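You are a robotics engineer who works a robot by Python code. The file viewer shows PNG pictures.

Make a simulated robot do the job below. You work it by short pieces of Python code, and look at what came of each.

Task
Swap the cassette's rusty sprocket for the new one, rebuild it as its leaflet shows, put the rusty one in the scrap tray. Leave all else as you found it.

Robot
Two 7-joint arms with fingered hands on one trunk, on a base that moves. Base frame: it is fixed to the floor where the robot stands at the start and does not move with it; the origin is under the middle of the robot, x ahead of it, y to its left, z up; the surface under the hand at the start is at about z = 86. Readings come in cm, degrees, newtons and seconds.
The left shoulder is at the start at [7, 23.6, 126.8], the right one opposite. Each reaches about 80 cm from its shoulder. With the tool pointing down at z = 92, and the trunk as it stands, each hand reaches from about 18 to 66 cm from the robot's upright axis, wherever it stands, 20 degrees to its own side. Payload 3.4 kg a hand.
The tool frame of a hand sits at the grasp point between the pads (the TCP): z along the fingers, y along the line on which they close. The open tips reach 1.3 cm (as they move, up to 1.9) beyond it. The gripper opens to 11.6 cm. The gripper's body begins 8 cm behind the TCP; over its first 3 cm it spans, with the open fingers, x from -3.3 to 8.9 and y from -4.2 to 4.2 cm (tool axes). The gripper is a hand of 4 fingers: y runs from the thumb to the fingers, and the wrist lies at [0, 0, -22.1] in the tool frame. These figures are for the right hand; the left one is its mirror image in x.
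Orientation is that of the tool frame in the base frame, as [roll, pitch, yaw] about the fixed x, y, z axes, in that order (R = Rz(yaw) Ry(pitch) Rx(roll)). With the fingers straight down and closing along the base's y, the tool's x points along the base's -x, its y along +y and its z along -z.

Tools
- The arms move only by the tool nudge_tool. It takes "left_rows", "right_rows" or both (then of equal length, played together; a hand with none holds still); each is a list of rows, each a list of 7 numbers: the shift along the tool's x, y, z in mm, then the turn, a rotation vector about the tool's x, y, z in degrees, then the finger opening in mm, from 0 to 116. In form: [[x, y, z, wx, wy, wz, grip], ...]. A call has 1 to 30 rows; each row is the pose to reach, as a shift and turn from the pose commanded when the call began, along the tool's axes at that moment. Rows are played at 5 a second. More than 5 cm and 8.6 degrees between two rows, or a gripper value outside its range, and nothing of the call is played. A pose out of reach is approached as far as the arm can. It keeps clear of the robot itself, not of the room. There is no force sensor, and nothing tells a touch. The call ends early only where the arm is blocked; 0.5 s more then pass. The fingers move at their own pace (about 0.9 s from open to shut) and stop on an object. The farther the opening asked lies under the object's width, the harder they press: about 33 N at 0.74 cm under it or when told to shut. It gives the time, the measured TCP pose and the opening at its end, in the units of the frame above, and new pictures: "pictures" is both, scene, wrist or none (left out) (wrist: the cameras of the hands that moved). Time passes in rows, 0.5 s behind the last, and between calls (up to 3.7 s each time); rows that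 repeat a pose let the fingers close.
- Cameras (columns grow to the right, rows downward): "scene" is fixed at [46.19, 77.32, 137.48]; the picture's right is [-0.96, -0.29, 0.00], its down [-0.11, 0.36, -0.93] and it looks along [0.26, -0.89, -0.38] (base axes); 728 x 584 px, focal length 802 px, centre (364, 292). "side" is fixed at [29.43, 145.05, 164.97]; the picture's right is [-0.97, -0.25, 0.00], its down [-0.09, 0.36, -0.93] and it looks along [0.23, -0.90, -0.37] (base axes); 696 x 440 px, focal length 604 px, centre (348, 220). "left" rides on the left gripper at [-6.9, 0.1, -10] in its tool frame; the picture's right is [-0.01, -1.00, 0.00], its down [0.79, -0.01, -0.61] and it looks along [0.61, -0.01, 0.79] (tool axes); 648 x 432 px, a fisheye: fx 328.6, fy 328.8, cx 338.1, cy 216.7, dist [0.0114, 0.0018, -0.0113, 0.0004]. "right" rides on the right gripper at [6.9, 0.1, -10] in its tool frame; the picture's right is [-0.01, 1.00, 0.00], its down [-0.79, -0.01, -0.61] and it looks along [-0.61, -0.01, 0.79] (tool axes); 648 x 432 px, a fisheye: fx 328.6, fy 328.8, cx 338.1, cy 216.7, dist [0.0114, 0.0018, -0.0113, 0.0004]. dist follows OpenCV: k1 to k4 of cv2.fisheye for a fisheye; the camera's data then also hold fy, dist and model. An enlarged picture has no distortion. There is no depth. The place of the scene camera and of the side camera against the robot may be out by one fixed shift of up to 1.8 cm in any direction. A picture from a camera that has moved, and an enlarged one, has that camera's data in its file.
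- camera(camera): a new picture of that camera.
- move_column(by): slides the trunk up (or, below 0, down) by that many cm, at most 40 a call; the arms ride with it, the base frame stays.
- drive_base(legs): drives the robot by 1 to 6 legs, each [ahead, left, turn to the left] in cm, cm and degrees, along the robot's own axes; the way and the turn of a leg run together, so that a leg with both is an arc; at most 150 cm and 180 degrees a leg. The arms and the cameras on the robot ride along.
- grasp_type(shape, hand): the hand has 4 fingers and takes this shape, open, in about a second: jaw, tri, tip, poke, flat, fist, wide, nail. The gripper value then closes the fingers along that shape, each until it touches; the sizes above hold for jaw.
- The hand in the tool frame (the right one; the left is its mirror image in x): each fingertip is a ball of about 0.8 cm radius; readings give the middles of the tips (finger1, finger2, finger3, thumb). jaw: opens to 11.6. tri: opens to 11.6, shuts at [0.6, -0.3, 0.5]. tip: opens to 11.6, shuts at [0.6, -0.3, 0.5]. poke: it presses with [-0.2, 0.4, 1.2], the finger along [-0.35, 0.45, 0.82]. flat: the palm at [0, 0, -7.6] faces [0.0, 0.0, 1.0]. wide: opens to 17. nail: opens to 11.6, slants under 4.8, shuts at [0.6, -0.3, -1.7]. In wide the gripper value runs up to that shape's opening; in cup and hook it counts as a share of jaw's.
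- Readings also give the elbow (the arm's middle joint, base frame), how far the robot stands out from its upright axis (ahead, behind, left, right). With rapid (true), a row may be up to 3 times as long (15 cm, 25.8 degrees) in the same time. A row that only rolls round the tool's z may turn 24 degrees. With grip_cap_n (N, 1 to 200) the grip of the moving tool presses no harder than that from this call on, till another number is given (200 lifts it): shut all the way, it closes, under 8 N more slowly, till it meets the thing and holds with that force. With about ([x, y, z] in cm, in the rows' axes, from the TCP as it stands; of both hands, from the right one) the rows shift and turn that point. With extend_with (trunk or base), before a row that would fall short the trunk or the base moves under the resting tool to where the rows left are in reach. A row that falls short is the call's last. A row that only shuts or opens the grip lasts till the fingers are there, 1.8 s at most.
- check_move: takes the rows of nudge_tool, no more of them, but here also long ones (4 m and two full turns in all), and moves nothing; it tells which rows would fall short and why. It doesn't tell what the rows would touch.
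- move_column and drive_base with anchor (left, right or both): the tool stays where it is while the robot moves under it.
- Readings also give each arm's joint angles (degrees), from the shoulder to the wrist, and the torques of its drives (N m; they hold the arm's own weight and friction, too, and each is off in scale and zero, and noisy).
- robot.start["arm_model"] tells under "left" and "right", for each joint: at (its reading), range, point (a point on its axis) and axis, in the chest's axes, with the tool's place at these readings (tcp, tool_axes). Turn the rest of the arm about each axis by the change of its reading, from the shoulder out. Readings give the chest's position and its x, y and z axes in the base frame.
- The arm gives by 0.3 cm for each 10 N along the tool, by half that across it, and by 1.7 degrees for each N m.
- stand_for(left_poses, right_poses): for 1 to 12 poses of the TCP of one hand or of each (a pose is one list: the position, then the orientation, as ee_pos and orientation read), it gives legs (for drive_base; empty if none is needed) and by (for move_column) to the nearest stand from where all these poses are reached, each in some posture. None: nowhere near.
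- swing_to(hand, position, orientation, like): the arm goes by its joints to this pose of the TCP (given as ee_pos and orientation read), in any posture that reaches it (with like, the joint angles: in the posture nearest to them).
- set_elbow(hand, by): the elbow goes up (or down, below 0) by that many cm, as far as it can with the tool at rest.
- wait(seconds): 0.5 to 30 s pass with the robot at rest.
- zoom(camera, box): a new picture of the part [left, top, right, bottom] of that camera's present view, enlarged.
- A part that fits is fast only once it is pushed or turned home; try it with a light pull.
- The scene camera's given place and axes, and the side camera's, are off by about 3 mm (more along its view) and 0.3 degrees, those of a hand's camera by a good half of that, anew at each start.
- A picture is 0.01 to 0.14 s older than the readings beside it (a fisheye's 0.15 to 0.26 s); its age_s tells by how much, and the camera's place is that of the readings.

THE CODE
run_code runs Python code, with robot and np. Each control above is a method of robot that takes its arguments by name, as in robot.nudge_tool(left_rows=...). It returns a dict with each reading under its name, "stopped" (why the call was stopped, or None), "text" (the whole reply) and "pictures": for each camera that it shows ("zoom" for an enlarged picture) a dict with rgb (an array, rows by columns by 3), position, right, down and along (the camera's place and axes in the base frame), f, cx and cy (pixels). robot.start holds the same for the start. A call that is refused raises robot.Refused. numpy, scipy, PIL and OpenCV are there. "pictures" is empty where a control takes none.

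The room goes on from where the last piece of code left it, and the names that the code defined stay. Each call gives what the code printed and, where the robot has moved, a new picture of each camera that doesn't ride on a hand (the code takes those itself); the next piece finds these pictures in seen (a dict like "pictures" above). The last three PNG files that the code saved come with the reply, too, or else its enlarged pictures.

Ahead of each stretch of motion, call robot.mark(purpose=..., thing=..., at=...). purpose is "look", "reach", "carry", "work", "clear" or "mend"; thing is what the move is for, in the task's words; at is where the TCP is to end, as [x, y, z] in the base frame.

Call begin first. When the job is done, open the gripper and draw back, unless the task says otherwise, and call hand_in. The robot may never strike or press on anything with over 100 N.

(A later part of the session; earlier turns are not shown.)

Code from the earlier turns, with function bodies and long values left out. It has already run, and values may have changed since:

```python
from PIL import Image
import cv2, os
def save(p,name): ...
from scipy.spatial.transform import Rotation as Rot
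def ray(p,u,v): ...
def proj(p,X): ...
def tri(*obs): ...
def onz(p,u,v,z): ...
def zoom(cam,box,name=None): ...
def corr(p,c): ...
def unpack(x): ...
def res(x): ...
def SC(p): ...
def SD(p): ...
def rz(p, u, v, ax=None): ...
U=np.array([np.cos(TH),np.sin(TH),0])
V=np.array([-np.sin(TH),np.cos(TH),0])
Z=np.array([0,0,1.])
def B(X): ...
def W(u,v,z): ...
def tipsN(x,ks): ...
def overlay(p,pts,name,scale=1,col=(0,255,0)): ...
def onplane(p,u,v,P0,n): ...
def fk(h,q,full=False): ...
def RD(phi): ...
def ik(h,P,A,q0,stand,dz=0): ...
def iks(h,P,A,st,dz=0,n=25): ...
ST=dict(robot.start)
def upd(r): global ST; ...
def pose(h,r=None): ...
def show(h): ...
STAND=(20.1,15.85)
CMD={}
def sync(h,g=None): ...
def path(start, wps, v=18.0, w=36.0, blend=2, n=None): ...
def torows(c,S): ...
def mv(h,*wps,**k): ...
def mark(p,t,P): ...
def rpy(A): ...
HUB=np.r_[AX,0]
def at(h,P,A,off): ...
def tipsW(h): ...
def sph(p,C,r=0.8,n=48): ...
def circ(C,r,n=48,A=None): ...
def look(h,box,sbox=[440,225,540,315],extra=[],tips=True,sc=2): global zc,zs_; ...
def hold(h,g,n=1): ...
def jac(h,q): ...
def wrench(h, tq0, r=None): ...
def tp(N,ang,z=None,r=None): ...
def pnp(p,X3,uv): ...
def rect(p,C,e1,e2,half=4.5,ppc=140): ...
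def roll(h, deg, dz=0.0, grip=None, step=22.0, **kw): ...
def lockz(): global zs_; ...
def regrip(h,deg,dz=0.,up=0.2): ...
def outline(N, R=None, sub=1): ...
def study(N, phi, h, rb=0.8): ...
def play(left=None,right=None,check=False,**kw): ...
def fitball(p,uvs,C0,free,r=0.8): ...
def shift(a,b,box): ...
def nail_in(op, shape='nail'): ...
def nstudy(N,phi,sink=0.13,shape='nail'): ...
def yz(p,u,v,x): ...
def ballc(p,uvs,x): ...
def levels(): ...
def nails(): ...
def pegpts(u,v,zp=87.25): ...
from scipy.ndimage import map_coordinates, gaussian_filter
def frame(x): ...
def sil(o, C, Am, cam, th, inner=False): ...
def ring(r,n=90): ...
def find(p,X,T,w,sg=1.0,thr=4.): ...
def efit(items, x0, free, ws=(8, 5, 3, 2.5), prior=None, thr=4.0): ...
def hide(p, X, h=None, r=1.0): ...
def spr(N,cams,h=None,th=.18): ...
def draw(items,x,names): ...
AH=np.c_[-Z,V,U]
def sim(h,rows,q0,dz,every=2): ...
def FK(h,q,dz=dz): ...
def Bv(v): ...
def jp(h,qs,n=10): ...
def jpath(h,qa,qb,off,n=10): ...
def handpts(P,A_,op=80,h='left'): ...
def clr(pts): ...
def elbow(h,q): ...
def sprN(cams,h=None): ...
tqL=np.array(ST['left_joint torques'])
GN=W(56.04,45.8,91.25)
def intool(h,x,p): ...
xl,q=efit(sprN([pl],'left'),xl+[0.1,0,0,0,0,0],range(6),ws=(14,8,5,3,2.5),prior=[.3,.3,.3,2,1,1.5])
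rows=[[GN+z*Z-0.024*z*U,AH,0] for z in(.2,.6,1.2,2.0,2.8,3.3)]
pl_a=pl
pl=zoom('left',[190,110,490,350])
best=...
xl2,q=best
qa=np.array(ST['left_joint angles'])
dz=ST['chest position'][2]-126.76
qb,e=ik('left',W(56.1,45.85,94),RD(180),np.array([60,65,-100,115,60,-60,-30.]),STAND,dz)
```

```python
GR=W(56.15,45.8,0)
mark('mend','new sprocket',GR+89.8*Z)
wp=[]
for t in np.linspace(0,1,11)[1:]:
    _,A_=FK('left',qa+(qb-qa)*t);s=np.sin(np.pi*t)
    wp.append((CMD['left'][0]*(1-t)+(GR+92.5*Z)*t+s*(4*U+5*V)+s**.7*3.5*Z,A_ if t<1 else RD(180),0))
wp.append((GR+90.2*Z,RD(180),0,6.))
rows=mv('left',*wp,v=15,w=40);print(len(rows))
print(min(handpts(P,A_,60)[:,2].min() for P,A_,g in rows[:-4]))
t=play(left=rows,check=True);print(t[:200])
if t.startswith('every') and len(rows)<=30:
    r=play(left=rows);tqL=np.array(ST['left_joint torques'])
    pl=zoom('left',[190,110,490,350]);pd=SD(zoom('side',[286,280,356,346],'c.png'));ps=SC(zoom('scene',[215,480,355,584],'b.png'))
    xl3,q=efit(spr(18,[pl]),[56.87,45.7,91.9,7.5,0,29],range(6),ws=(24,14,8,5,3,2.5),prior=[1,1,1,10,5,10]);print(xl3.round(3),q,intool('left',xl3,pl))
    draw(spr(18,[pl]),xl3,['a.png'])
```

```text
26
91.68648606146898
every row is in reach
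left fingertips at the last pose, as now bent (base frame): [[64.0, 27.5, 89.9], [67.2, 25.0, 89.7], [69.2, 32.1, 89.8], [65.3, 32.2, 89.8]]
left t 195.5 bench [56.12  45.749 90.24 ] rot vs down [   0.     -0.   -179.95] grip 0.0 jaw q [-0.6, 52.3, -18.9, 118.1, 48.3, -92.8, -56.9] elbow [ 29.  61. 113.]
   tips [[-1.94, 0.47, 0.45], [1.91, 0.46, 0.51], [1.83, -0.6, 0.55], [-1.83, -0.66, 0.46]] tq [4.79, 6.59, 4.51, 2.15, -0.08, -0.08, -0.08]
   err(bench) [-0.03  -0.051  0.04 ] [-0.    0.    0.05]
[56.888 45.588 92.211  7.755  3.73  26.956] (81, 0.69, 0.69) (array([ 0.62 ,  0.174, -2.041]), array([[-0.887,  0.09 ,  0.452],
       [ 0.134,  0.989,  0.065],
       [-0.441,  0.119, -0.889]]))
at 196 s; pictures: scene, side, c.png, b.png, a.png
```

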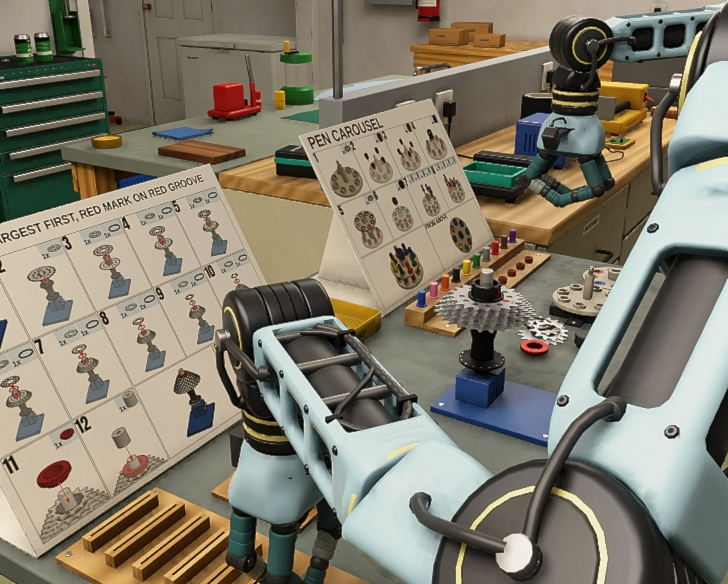

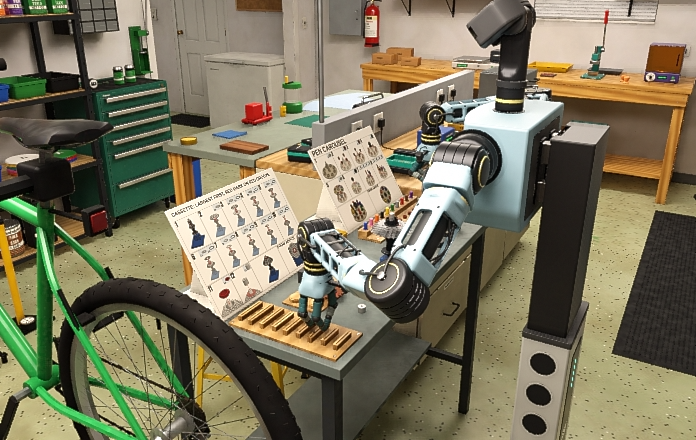

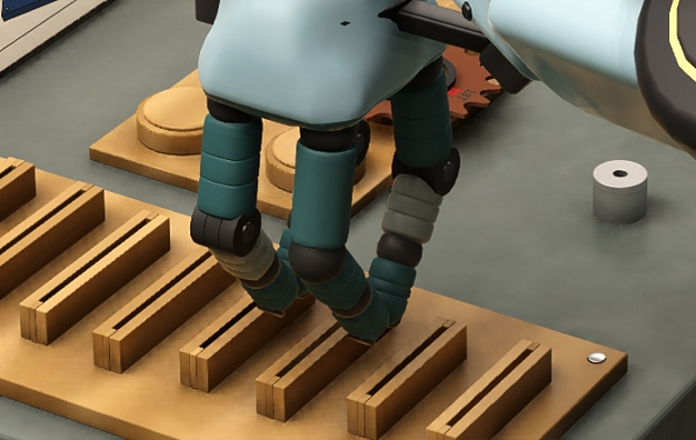

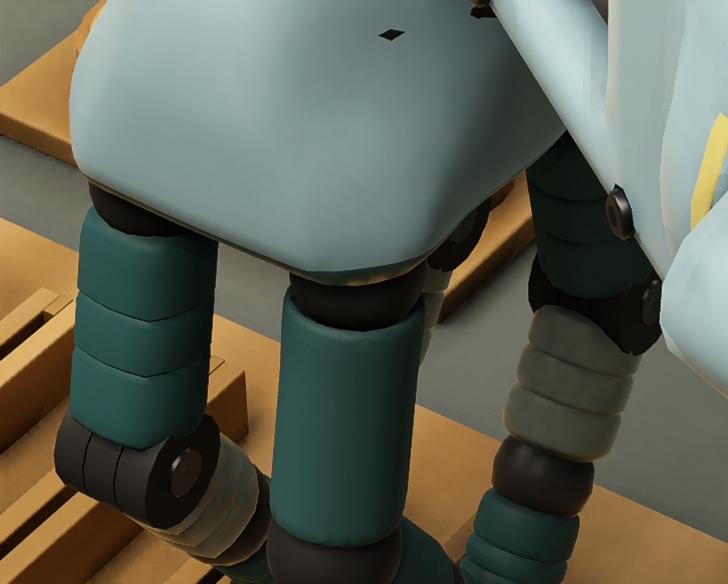

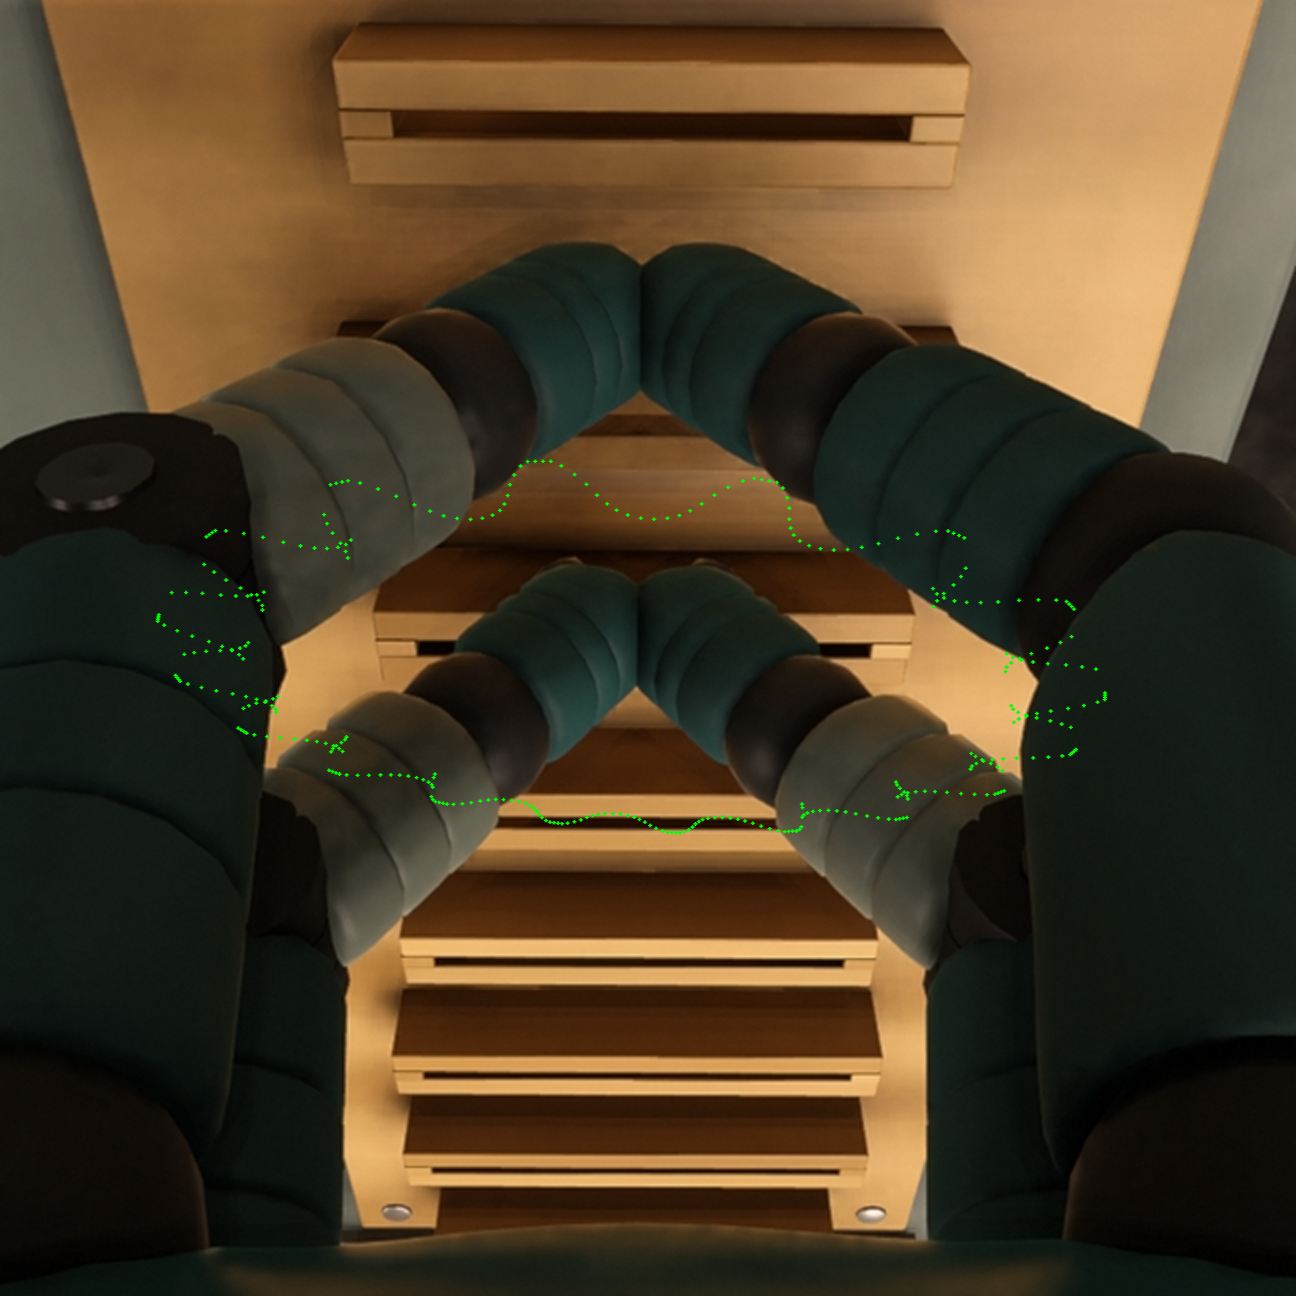

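```python
save(robot.camera(camera='left')['pictures']['left'],'a.png')
zoom('side',[200,270,460,440],'b.png')
zoom('side',[330,280,600,440],'c.png')
```

```text
at 199 s; pictures: a.png, b.png, c.png
```

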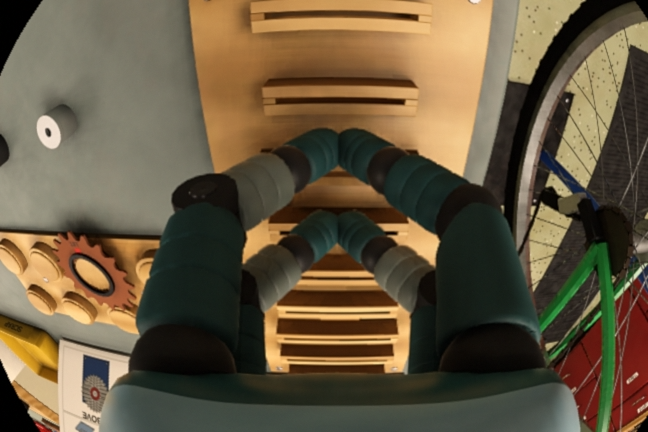

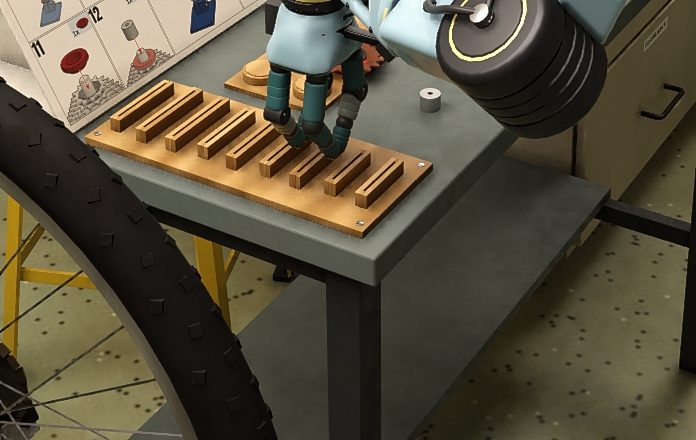

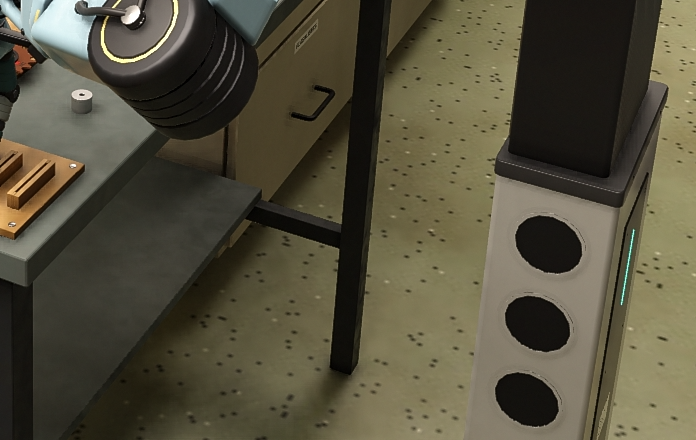

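```python
a=zoom('left',[480,0,648,170]);b=zoom('left',[490,130,648,300]);c=zoom('left',[490,270,648,432])
im=[cv2.resize(x['rgb'],(640,640)) for x in(a,b,c)]
Image.fromarray(np.hstack(im)).save('a.png')
a=zoom('left',[0,0,220,220]);b=zoom('left',[0,200,200,432])
Image.fromarray(np.hstack([cv2.resize(x['rgb'],(700,700)) for x in(a,b)])).save('b.png')
save(robot.camera(camera='right')['pictures']['right'],'c.png')
```

```text
at 203 s; pictures: a.png, b.png, c.png
```

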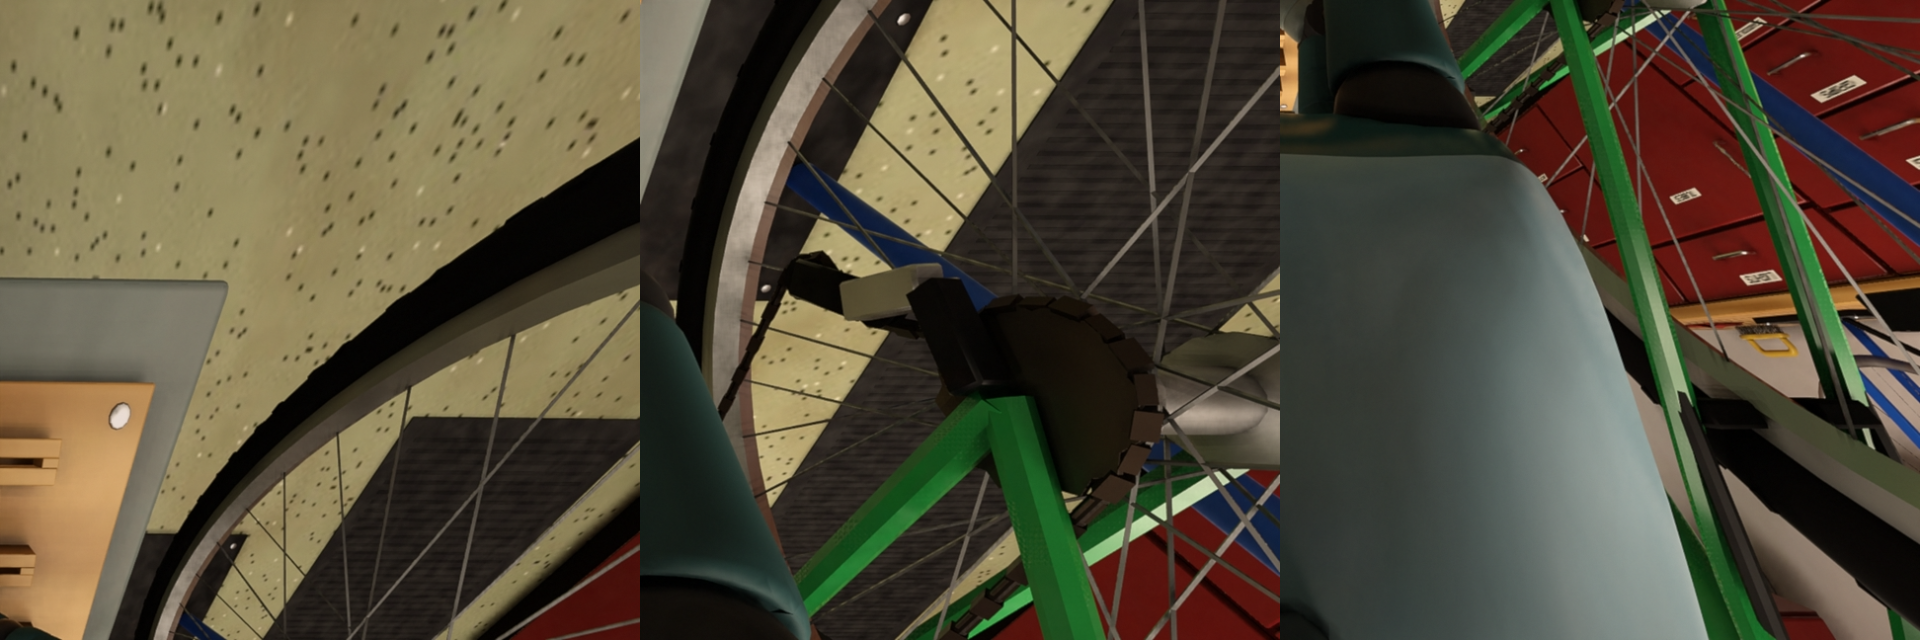

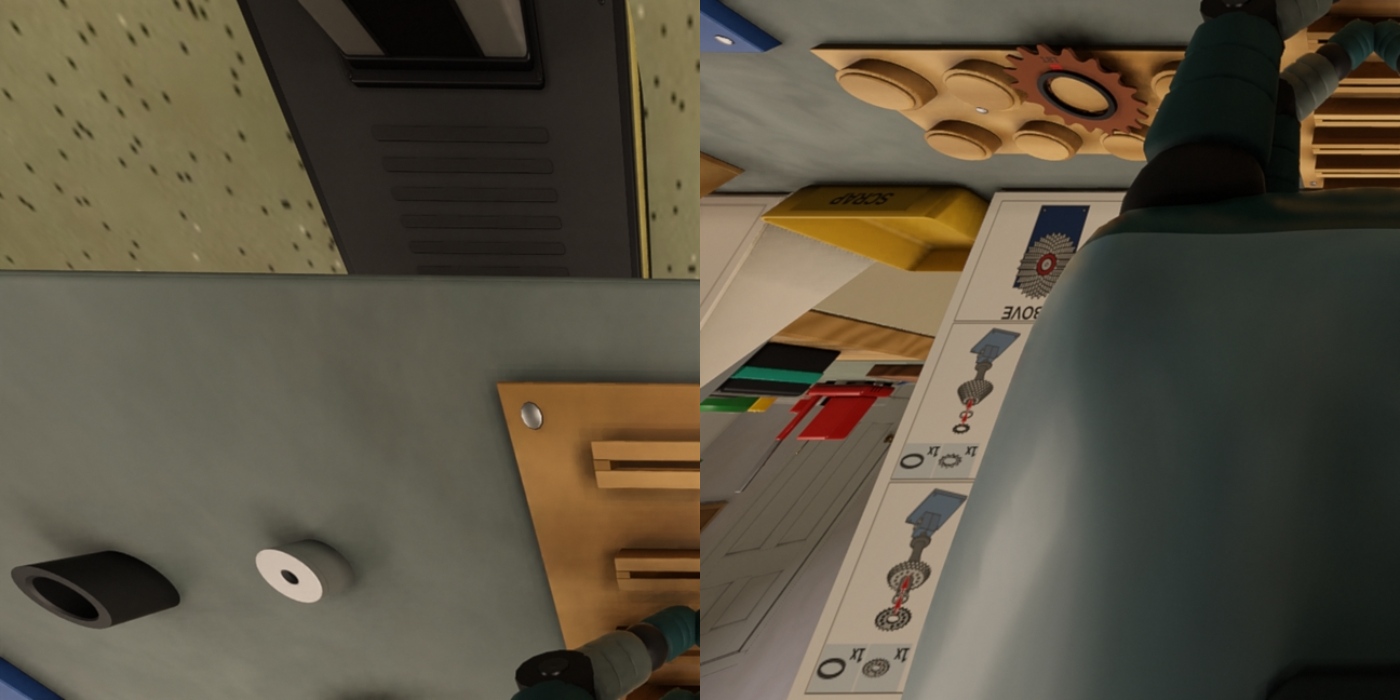

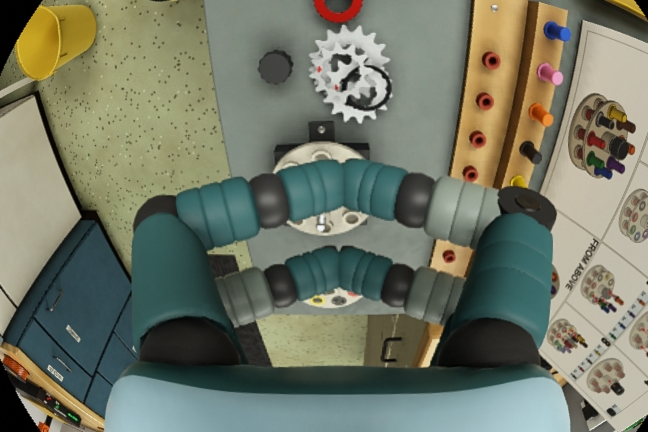

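```python
outs=[]
for c in('side','scene'):
    a=robot.start['pictures'][c]['rgb'].astype(np.float32);b=robot.camera(camera=c)['pictures'][c]['rgb'].astype(np.float32)
    d=np.abs(gaussian_filter(a-b,(1,1,0))).max(2)
    o=(b*0.6).astype(np.uint8);o[d>22]=[255,0,255];outs.append(o)
    Image.fromarray(cv2.resize(np.hstack([a.astype(np.uint8),o]),None,fx=1.35,fy=1.35)).save(c+'_d.png')
print(list(robot.start['pictures']))
```

```text
['scene', 'right', 'left', 'side']
at 206 s; pictures: side_d.png, scene_d.png
```

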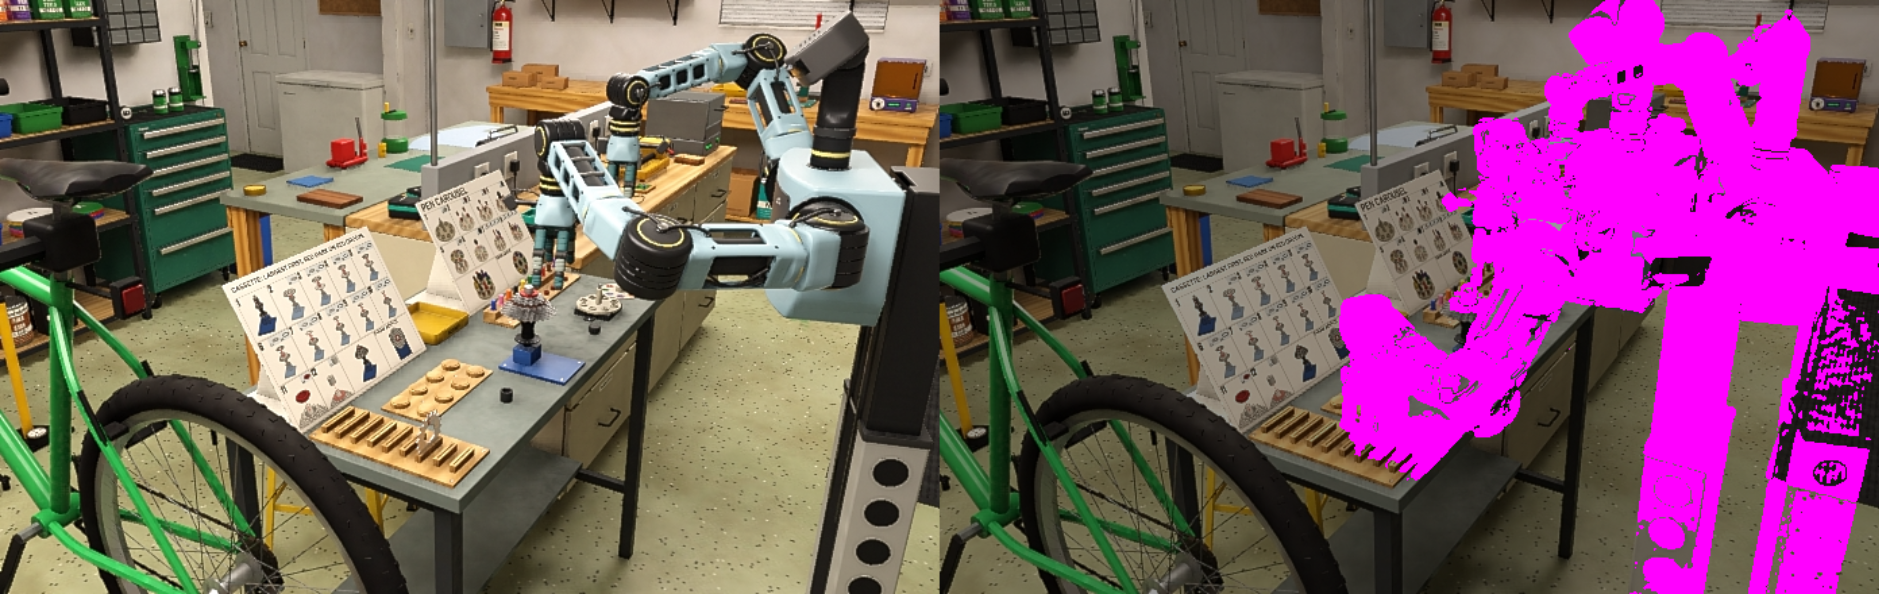

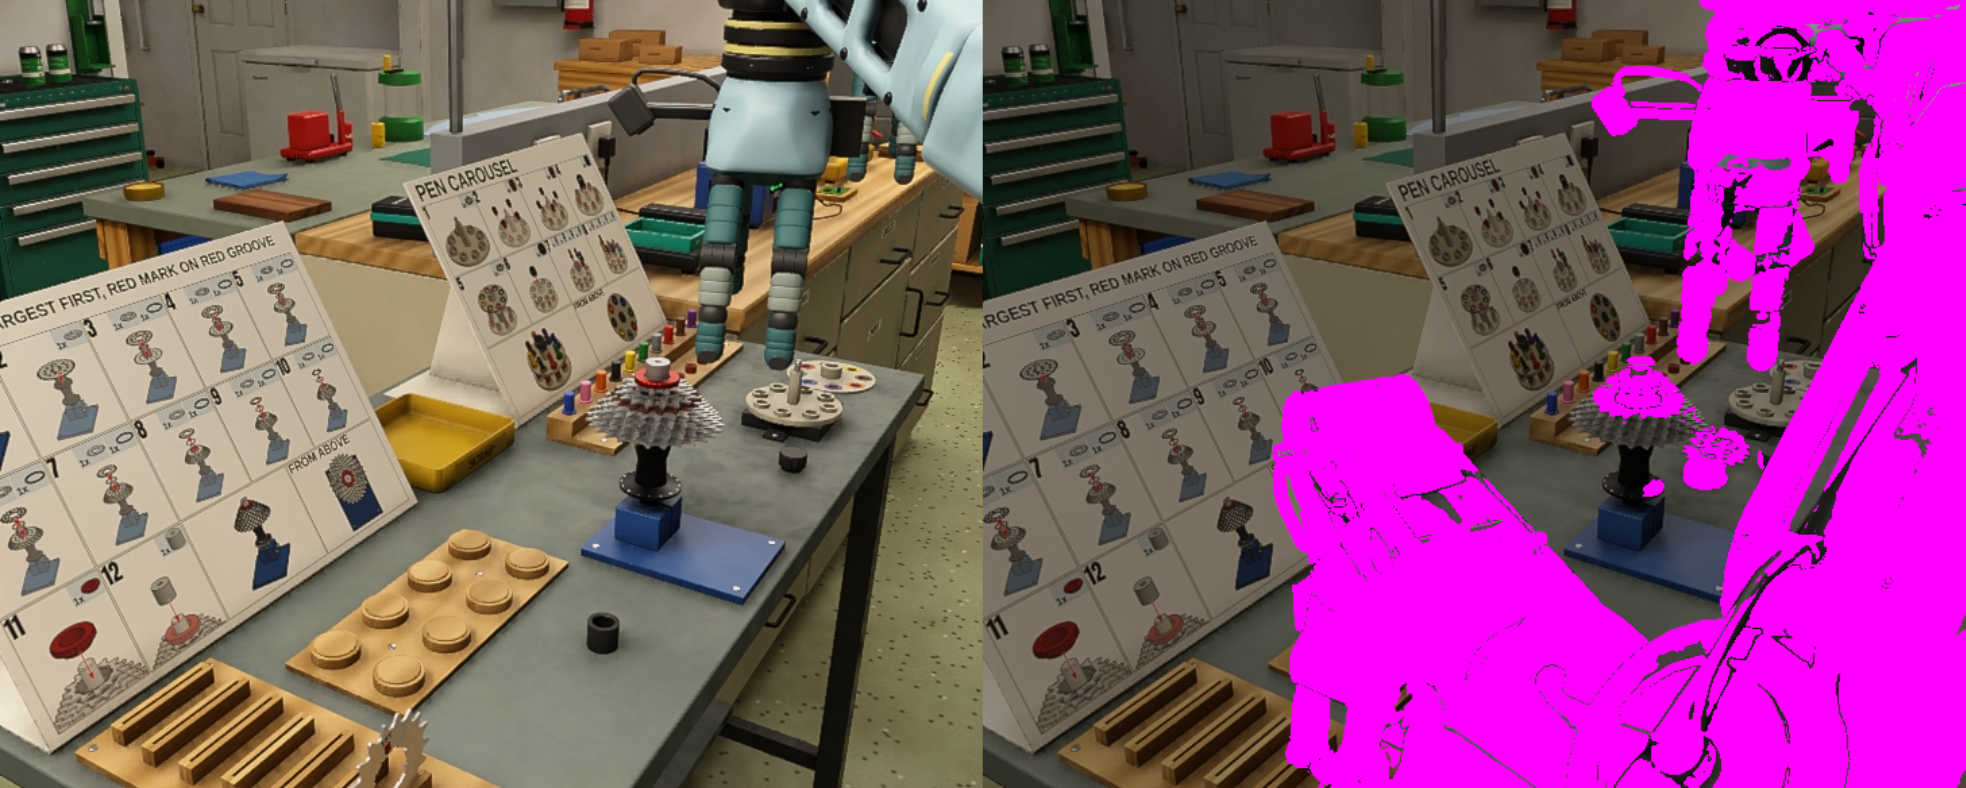

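```python
zoom('scene',[450,335,530,400],'c.png')
PLk=W(57,49,108)
mark('look','new sprocket',PLk)
r=play(left=mv('left',(PLk,None,110),v=20))
save(robot.camera(camera='left')['pictures']['left'],'a.png')
```

```text
left t 209.4 bench [ 56.91   48.803 108.05 ] rot vs down [   0.16    0.16 -179.95] grip 10.91 jaw q [21.6, 75.4, -16.4, 126.2, 82.2, -102.4, -50.0] elbow [ 32.  66. 124.]
   tips [[-1.94, 6.21, 0.51], [1.85, 6.19, 0.56], [1.93, -6.17, 0.54], [-1.96, -6.27, 0.47]] tq [5.32, 7.89, 5.49, -1.0, -0.06, -0.09, -0.03]
   err(bench) [-0.09  -0.197  0.05 ] [ 0.07 -0.12  0.05]
at 210 s; pictures: scene, side, c.png, a.png
```

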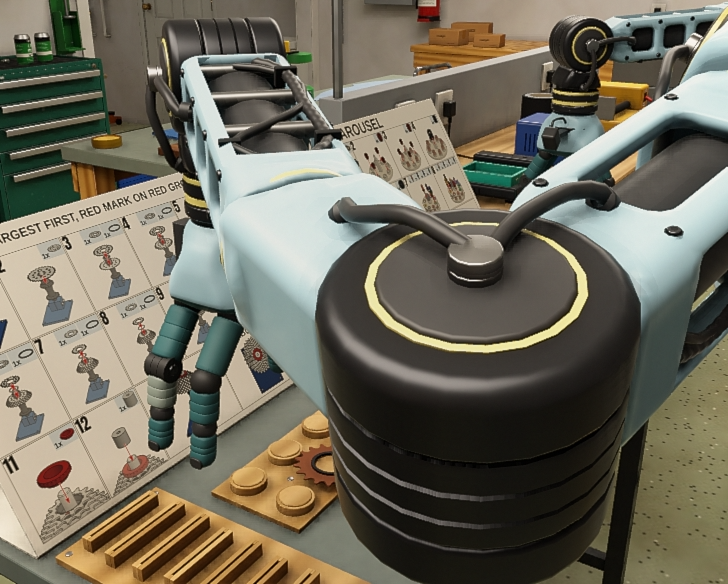

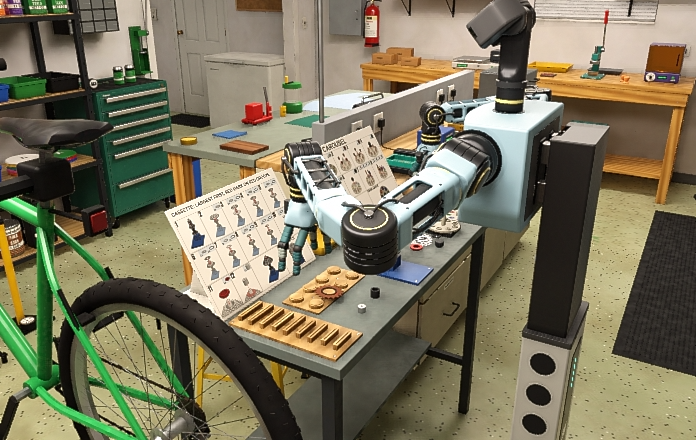

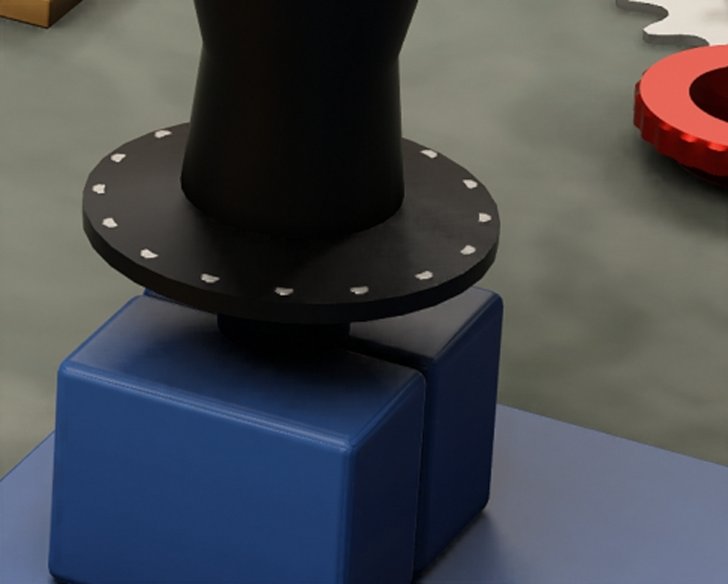

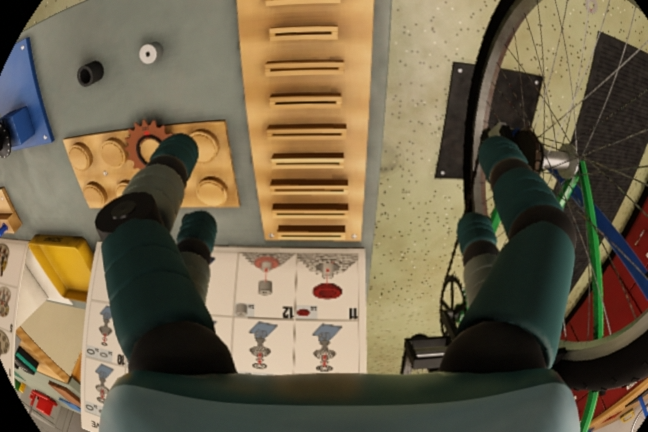

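```python
zoom('left',[360,0,560,200],'a.png');zoom('left',[350,180,550,380],'b.png')
a=robot.start['pictures']['side']['rgb'].astype(np.float32);b=robot.camera(camera='side')['pictures']['side']['rgb'].astype(np.float32)
d=np.abs(gaussian_filter(a-b,(.7,.7,0))).max(2);o=b.astype(np.uint8).copy();o[d>14]=[255,0,255]
Image.fromarray(cv2.resize(o,None,fx=2,fy=2)).save('c.png')
print(ST['text'][-420:])
```

```text
-142.3]
right_joint torques: [5.98, 0.96, 6.01, 0.36, 0.09, 0.05, 0.01]
right_elbow: [20.68, -41.89, 129.53]
left joints allow a turn about the tool's z of: [120.0, -220.0]
trunk travel left (down, up): [-80.9, 13.1]
robot x, y, heading: [23.65, 9.96, -15.4]
stands out: [43.4, 26.3, 57.2, 57.2]
chest position: [23.55, 9.98, 130.14]
chest axes: [[0.964, -0.2658, -0.0018], [0.2658, 0.964, 0.0], [0.0017, -0.0005, 1.0]]
at 212 s; pictures: a.png, b.png, c.png
```

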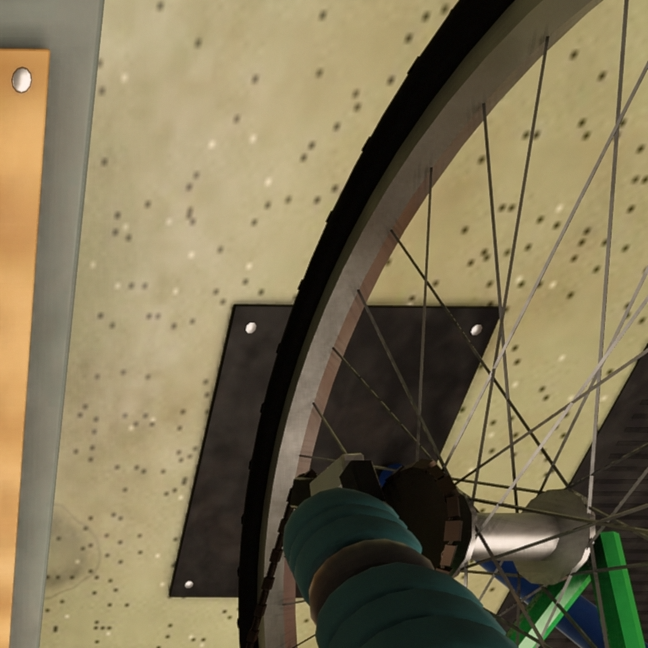

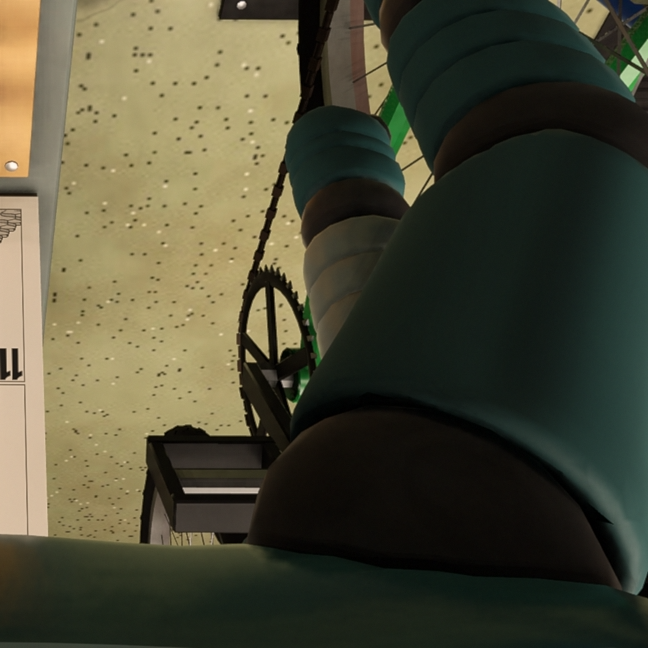

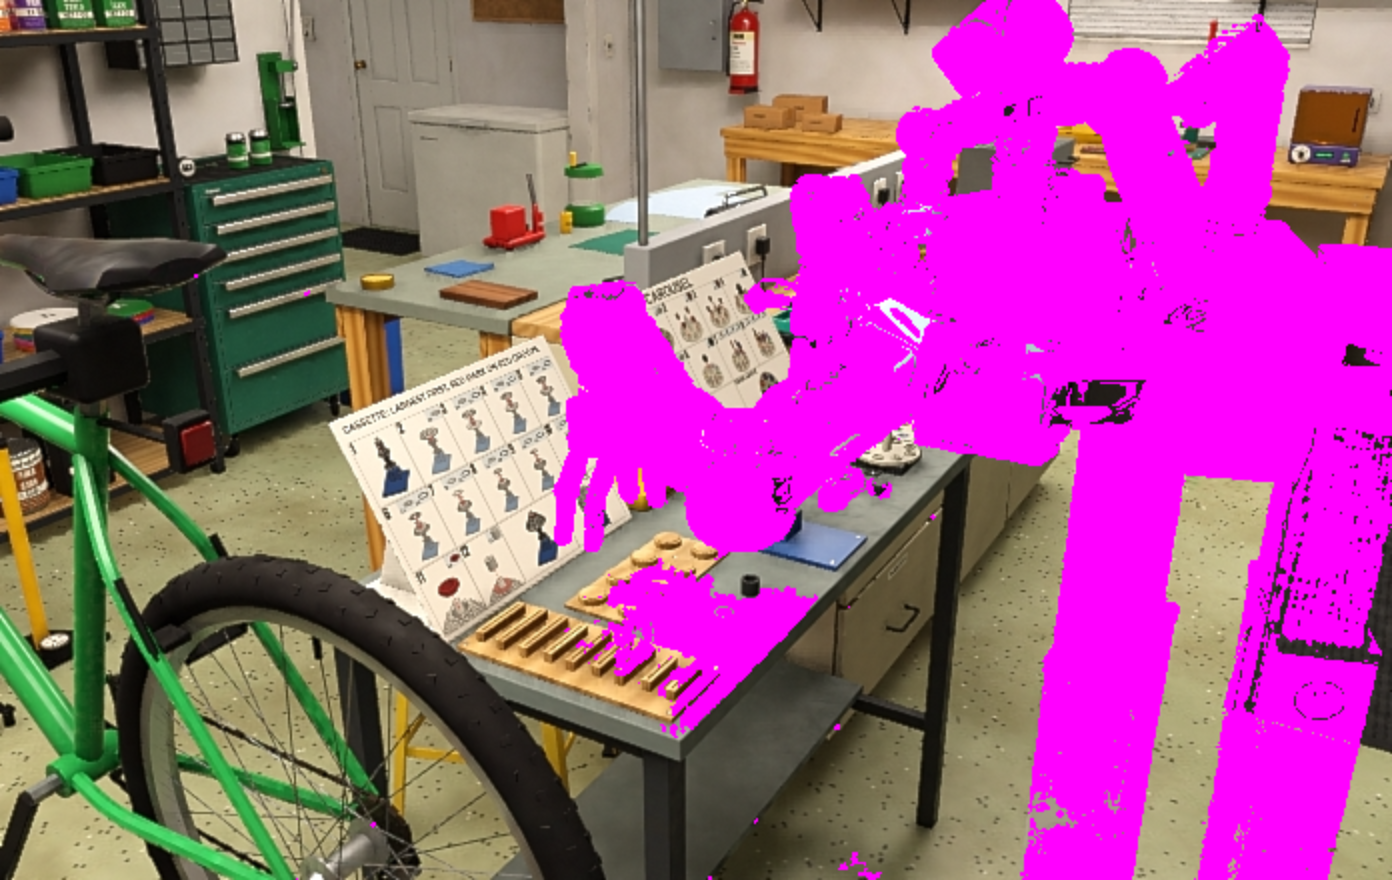

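```python
pl=zoom('left',[440,60,640,260],'a.png');pd=SD(robot.camera(camera='side')['pictures']['side'])
zd=SD(zoom('side',[50,270,320,440],'b.png'))
print(pl['rgb'].shape)
```

```text
(648, 648, 3)
at 215 s; pictures: a.png, b.png
```

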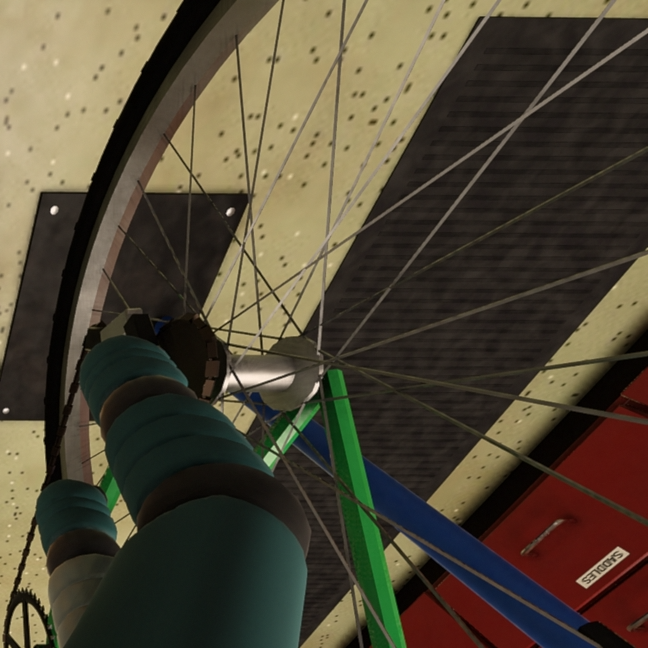

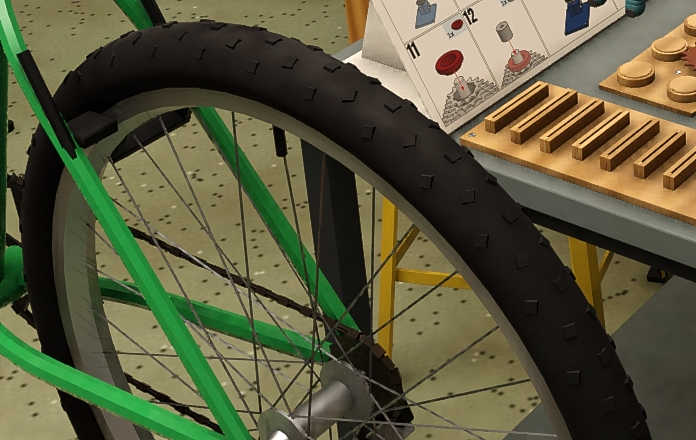

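```python
X,e=tri((pl,258,373),(zd,315,410));print('wheel hub',B(X),e)
print('plate',[B(onz(pl,u,v,0.5)).round(0) for u,v in[(41,193),(247,194),(0,420)]])
print('mat',[B(onz(pl,u,v,0.5)).round(0) for u,v in[(480,18),(320,320)]])
# tyre points on a plane through the hub, square to v
for u,v in[(200,22),(560,230),(660,400),(25,200)]:
    o,d=ray(zd,u,v);t=((X-o)@V)/(d@V);Y=o+t*d;print(B(Y).round(0),np.linalg.norm(Y-X).round(1))
c=robot.camera(camera='left')['pictures']['left']
p2=zoom('left',[360,0,560,200]);print('bench edge',[B(onz(p2,u,v,85.75)).round(1) for u,v in[(103,0),(40,640)]])
print('bench corner',B(onz(pd,340,372,85.75)),'leg foot',B(onz(pd,464,412,0)))
```

```text
wheel hub [68.088 81.113 80.562] [0.078, 0.078]
plate [array([70., 91.,  0.]), array([ 69., 130.,   0.]), array([119.,  93.,   0.])]
mat [array([ 43., 155.,   0.]), array([ 93., 157.,   0.])]
[ 75.  81. 112.] 32.6
[ 43.  81. 106.] 35.7
[36. 81. 96.] 35.8
[101.  81.  89.] 33.9
bench edge [array([46.5, 53.7, 85.8]), array([72. , 53.8, 85.8])]
bench corner [45.104 54.415 85.75 ] leg foot [ 49.007 -49.417   0.   ]
at 217 s; pictures: 365_zoom.png
```

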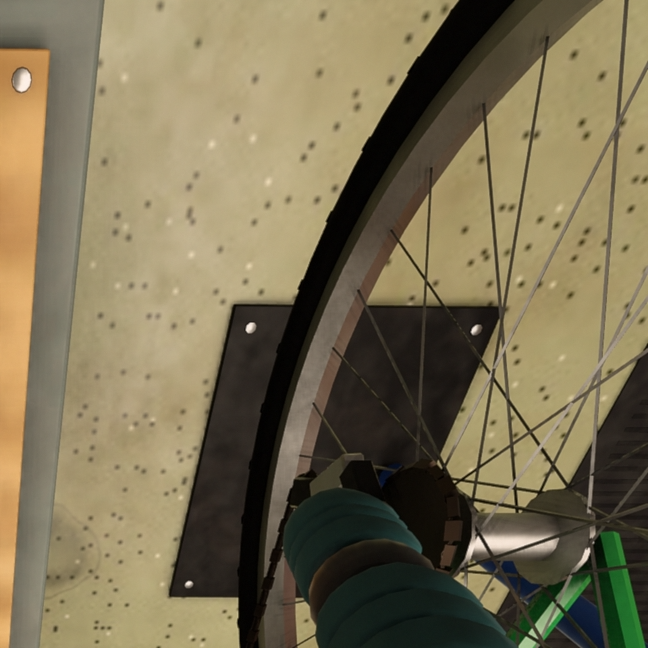

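```python
def RV(deg): return Rot.from_rotvec(V*np.radians(deg)).as_matrix()
def RU(deg): return Rot.from_rotvec(U*np.radians(deg)).as_matrix()
PLk=W(48,61,104);ALk=RV(18)@RD(180);print(Bv(ALk[:,2]))
q,e=ik('left',PLk,ALk,np.array(ST['left_joint angles']),STAND,dz);print(q.round(0),e,elbow('left',q).round(0))
rows=mv('left',(PLk,ALk,116),v=15);t=play(left=rows,check=True);print(t[:150])
if t.startswith('every'):
    mark('look','new sprocket',PLk)
    r=play(left=rows)
    c=robot.camera(camera='left')['pictures']['left'];Image.fromarray(cv2.resize(c['rgb'],None,fx=2,fy=2,interpolation=cv2.INTER_CUBIC)).save('a.png')
```

```text
[-0.309  0.    -0.951]
[ 23. 105. -42. 116. 100. -86. -74.] 0.0011944235626425168 [ 27.  66. 136.]
every row is in reach
left fingertips at the last pose, as now bent (base frame): [[59.0, 40.5, 104.1], [62.5, 39.4, 102.9], [65.9, 51.5, 102.9], [62.
left t 221.1 bench [ 48.132  61.027 103.92 ] rot vs down [ 28.14   0.27 177.67] grip 11.47 jaw q [11.5, 109.8, -33.0, 116.0, 104.8, -80.7, -75.8] elbow [ 28.  65. 138.]
   tips [[-1.87, 6.62, 0.49], [1.9, 6.57, 0.44], [1.9, -6.67, 0.52], [-1.89, -6.58, 0.36]] tq [3.93, 9.94, 4.99, -2.1, -0.11, -0.42, 0.02]
   err(bench) [ 0.132  0.027 -0.08 ] [-0.18  0.05 -0.09]
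at 221 s; pictures: scene, side, a.png
```

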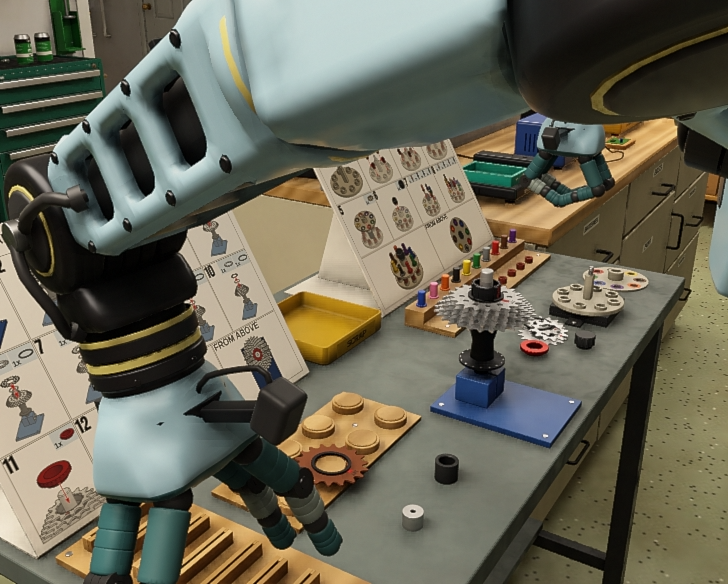

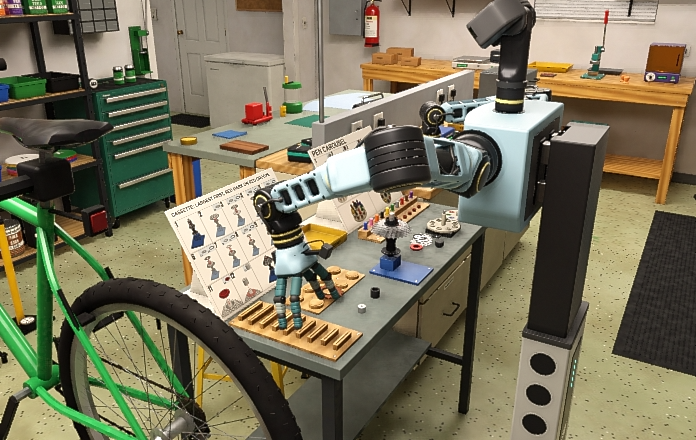

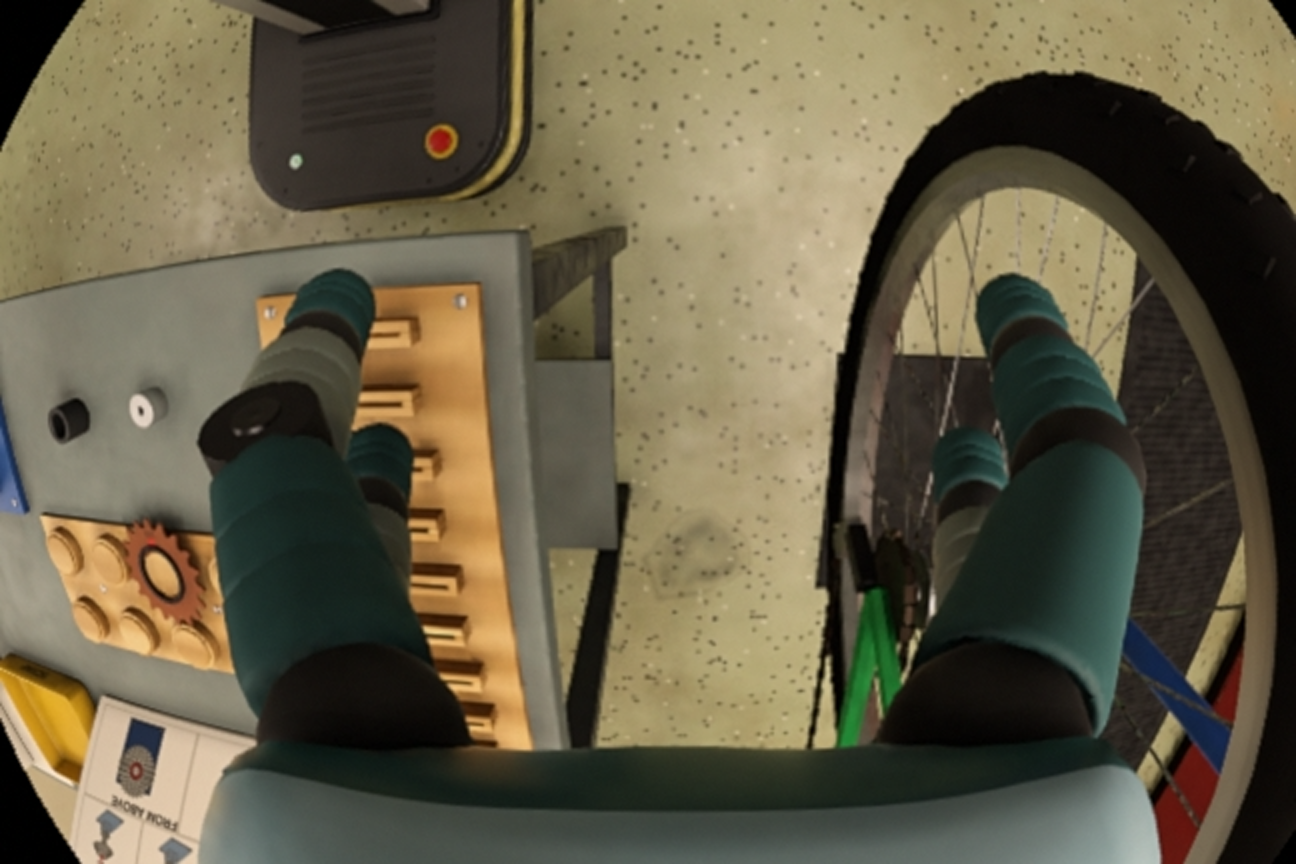

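```python
def tiles(cam,boxes,name,s=640):
    ims=[cv2.resize(zoom(cam,b)['rgb'],(s,s)) for b in boxes]
    Image.fromarray(np.hstack(ims)).save(name)
tiles('left',[[0,0,160,160],[240,0,400,160],[380,0,540,160]],'a.png')
tiles('left',[[490,0,648,158],[430,80,620,270],[490,240,648,400]],'b.png')
tiles('left',[[250,100,390,240],[250,230,400,380],[340,220,500,380]],'c.png')
```

```text
at 226 s; pictures: a.png, b.png, c.png
```

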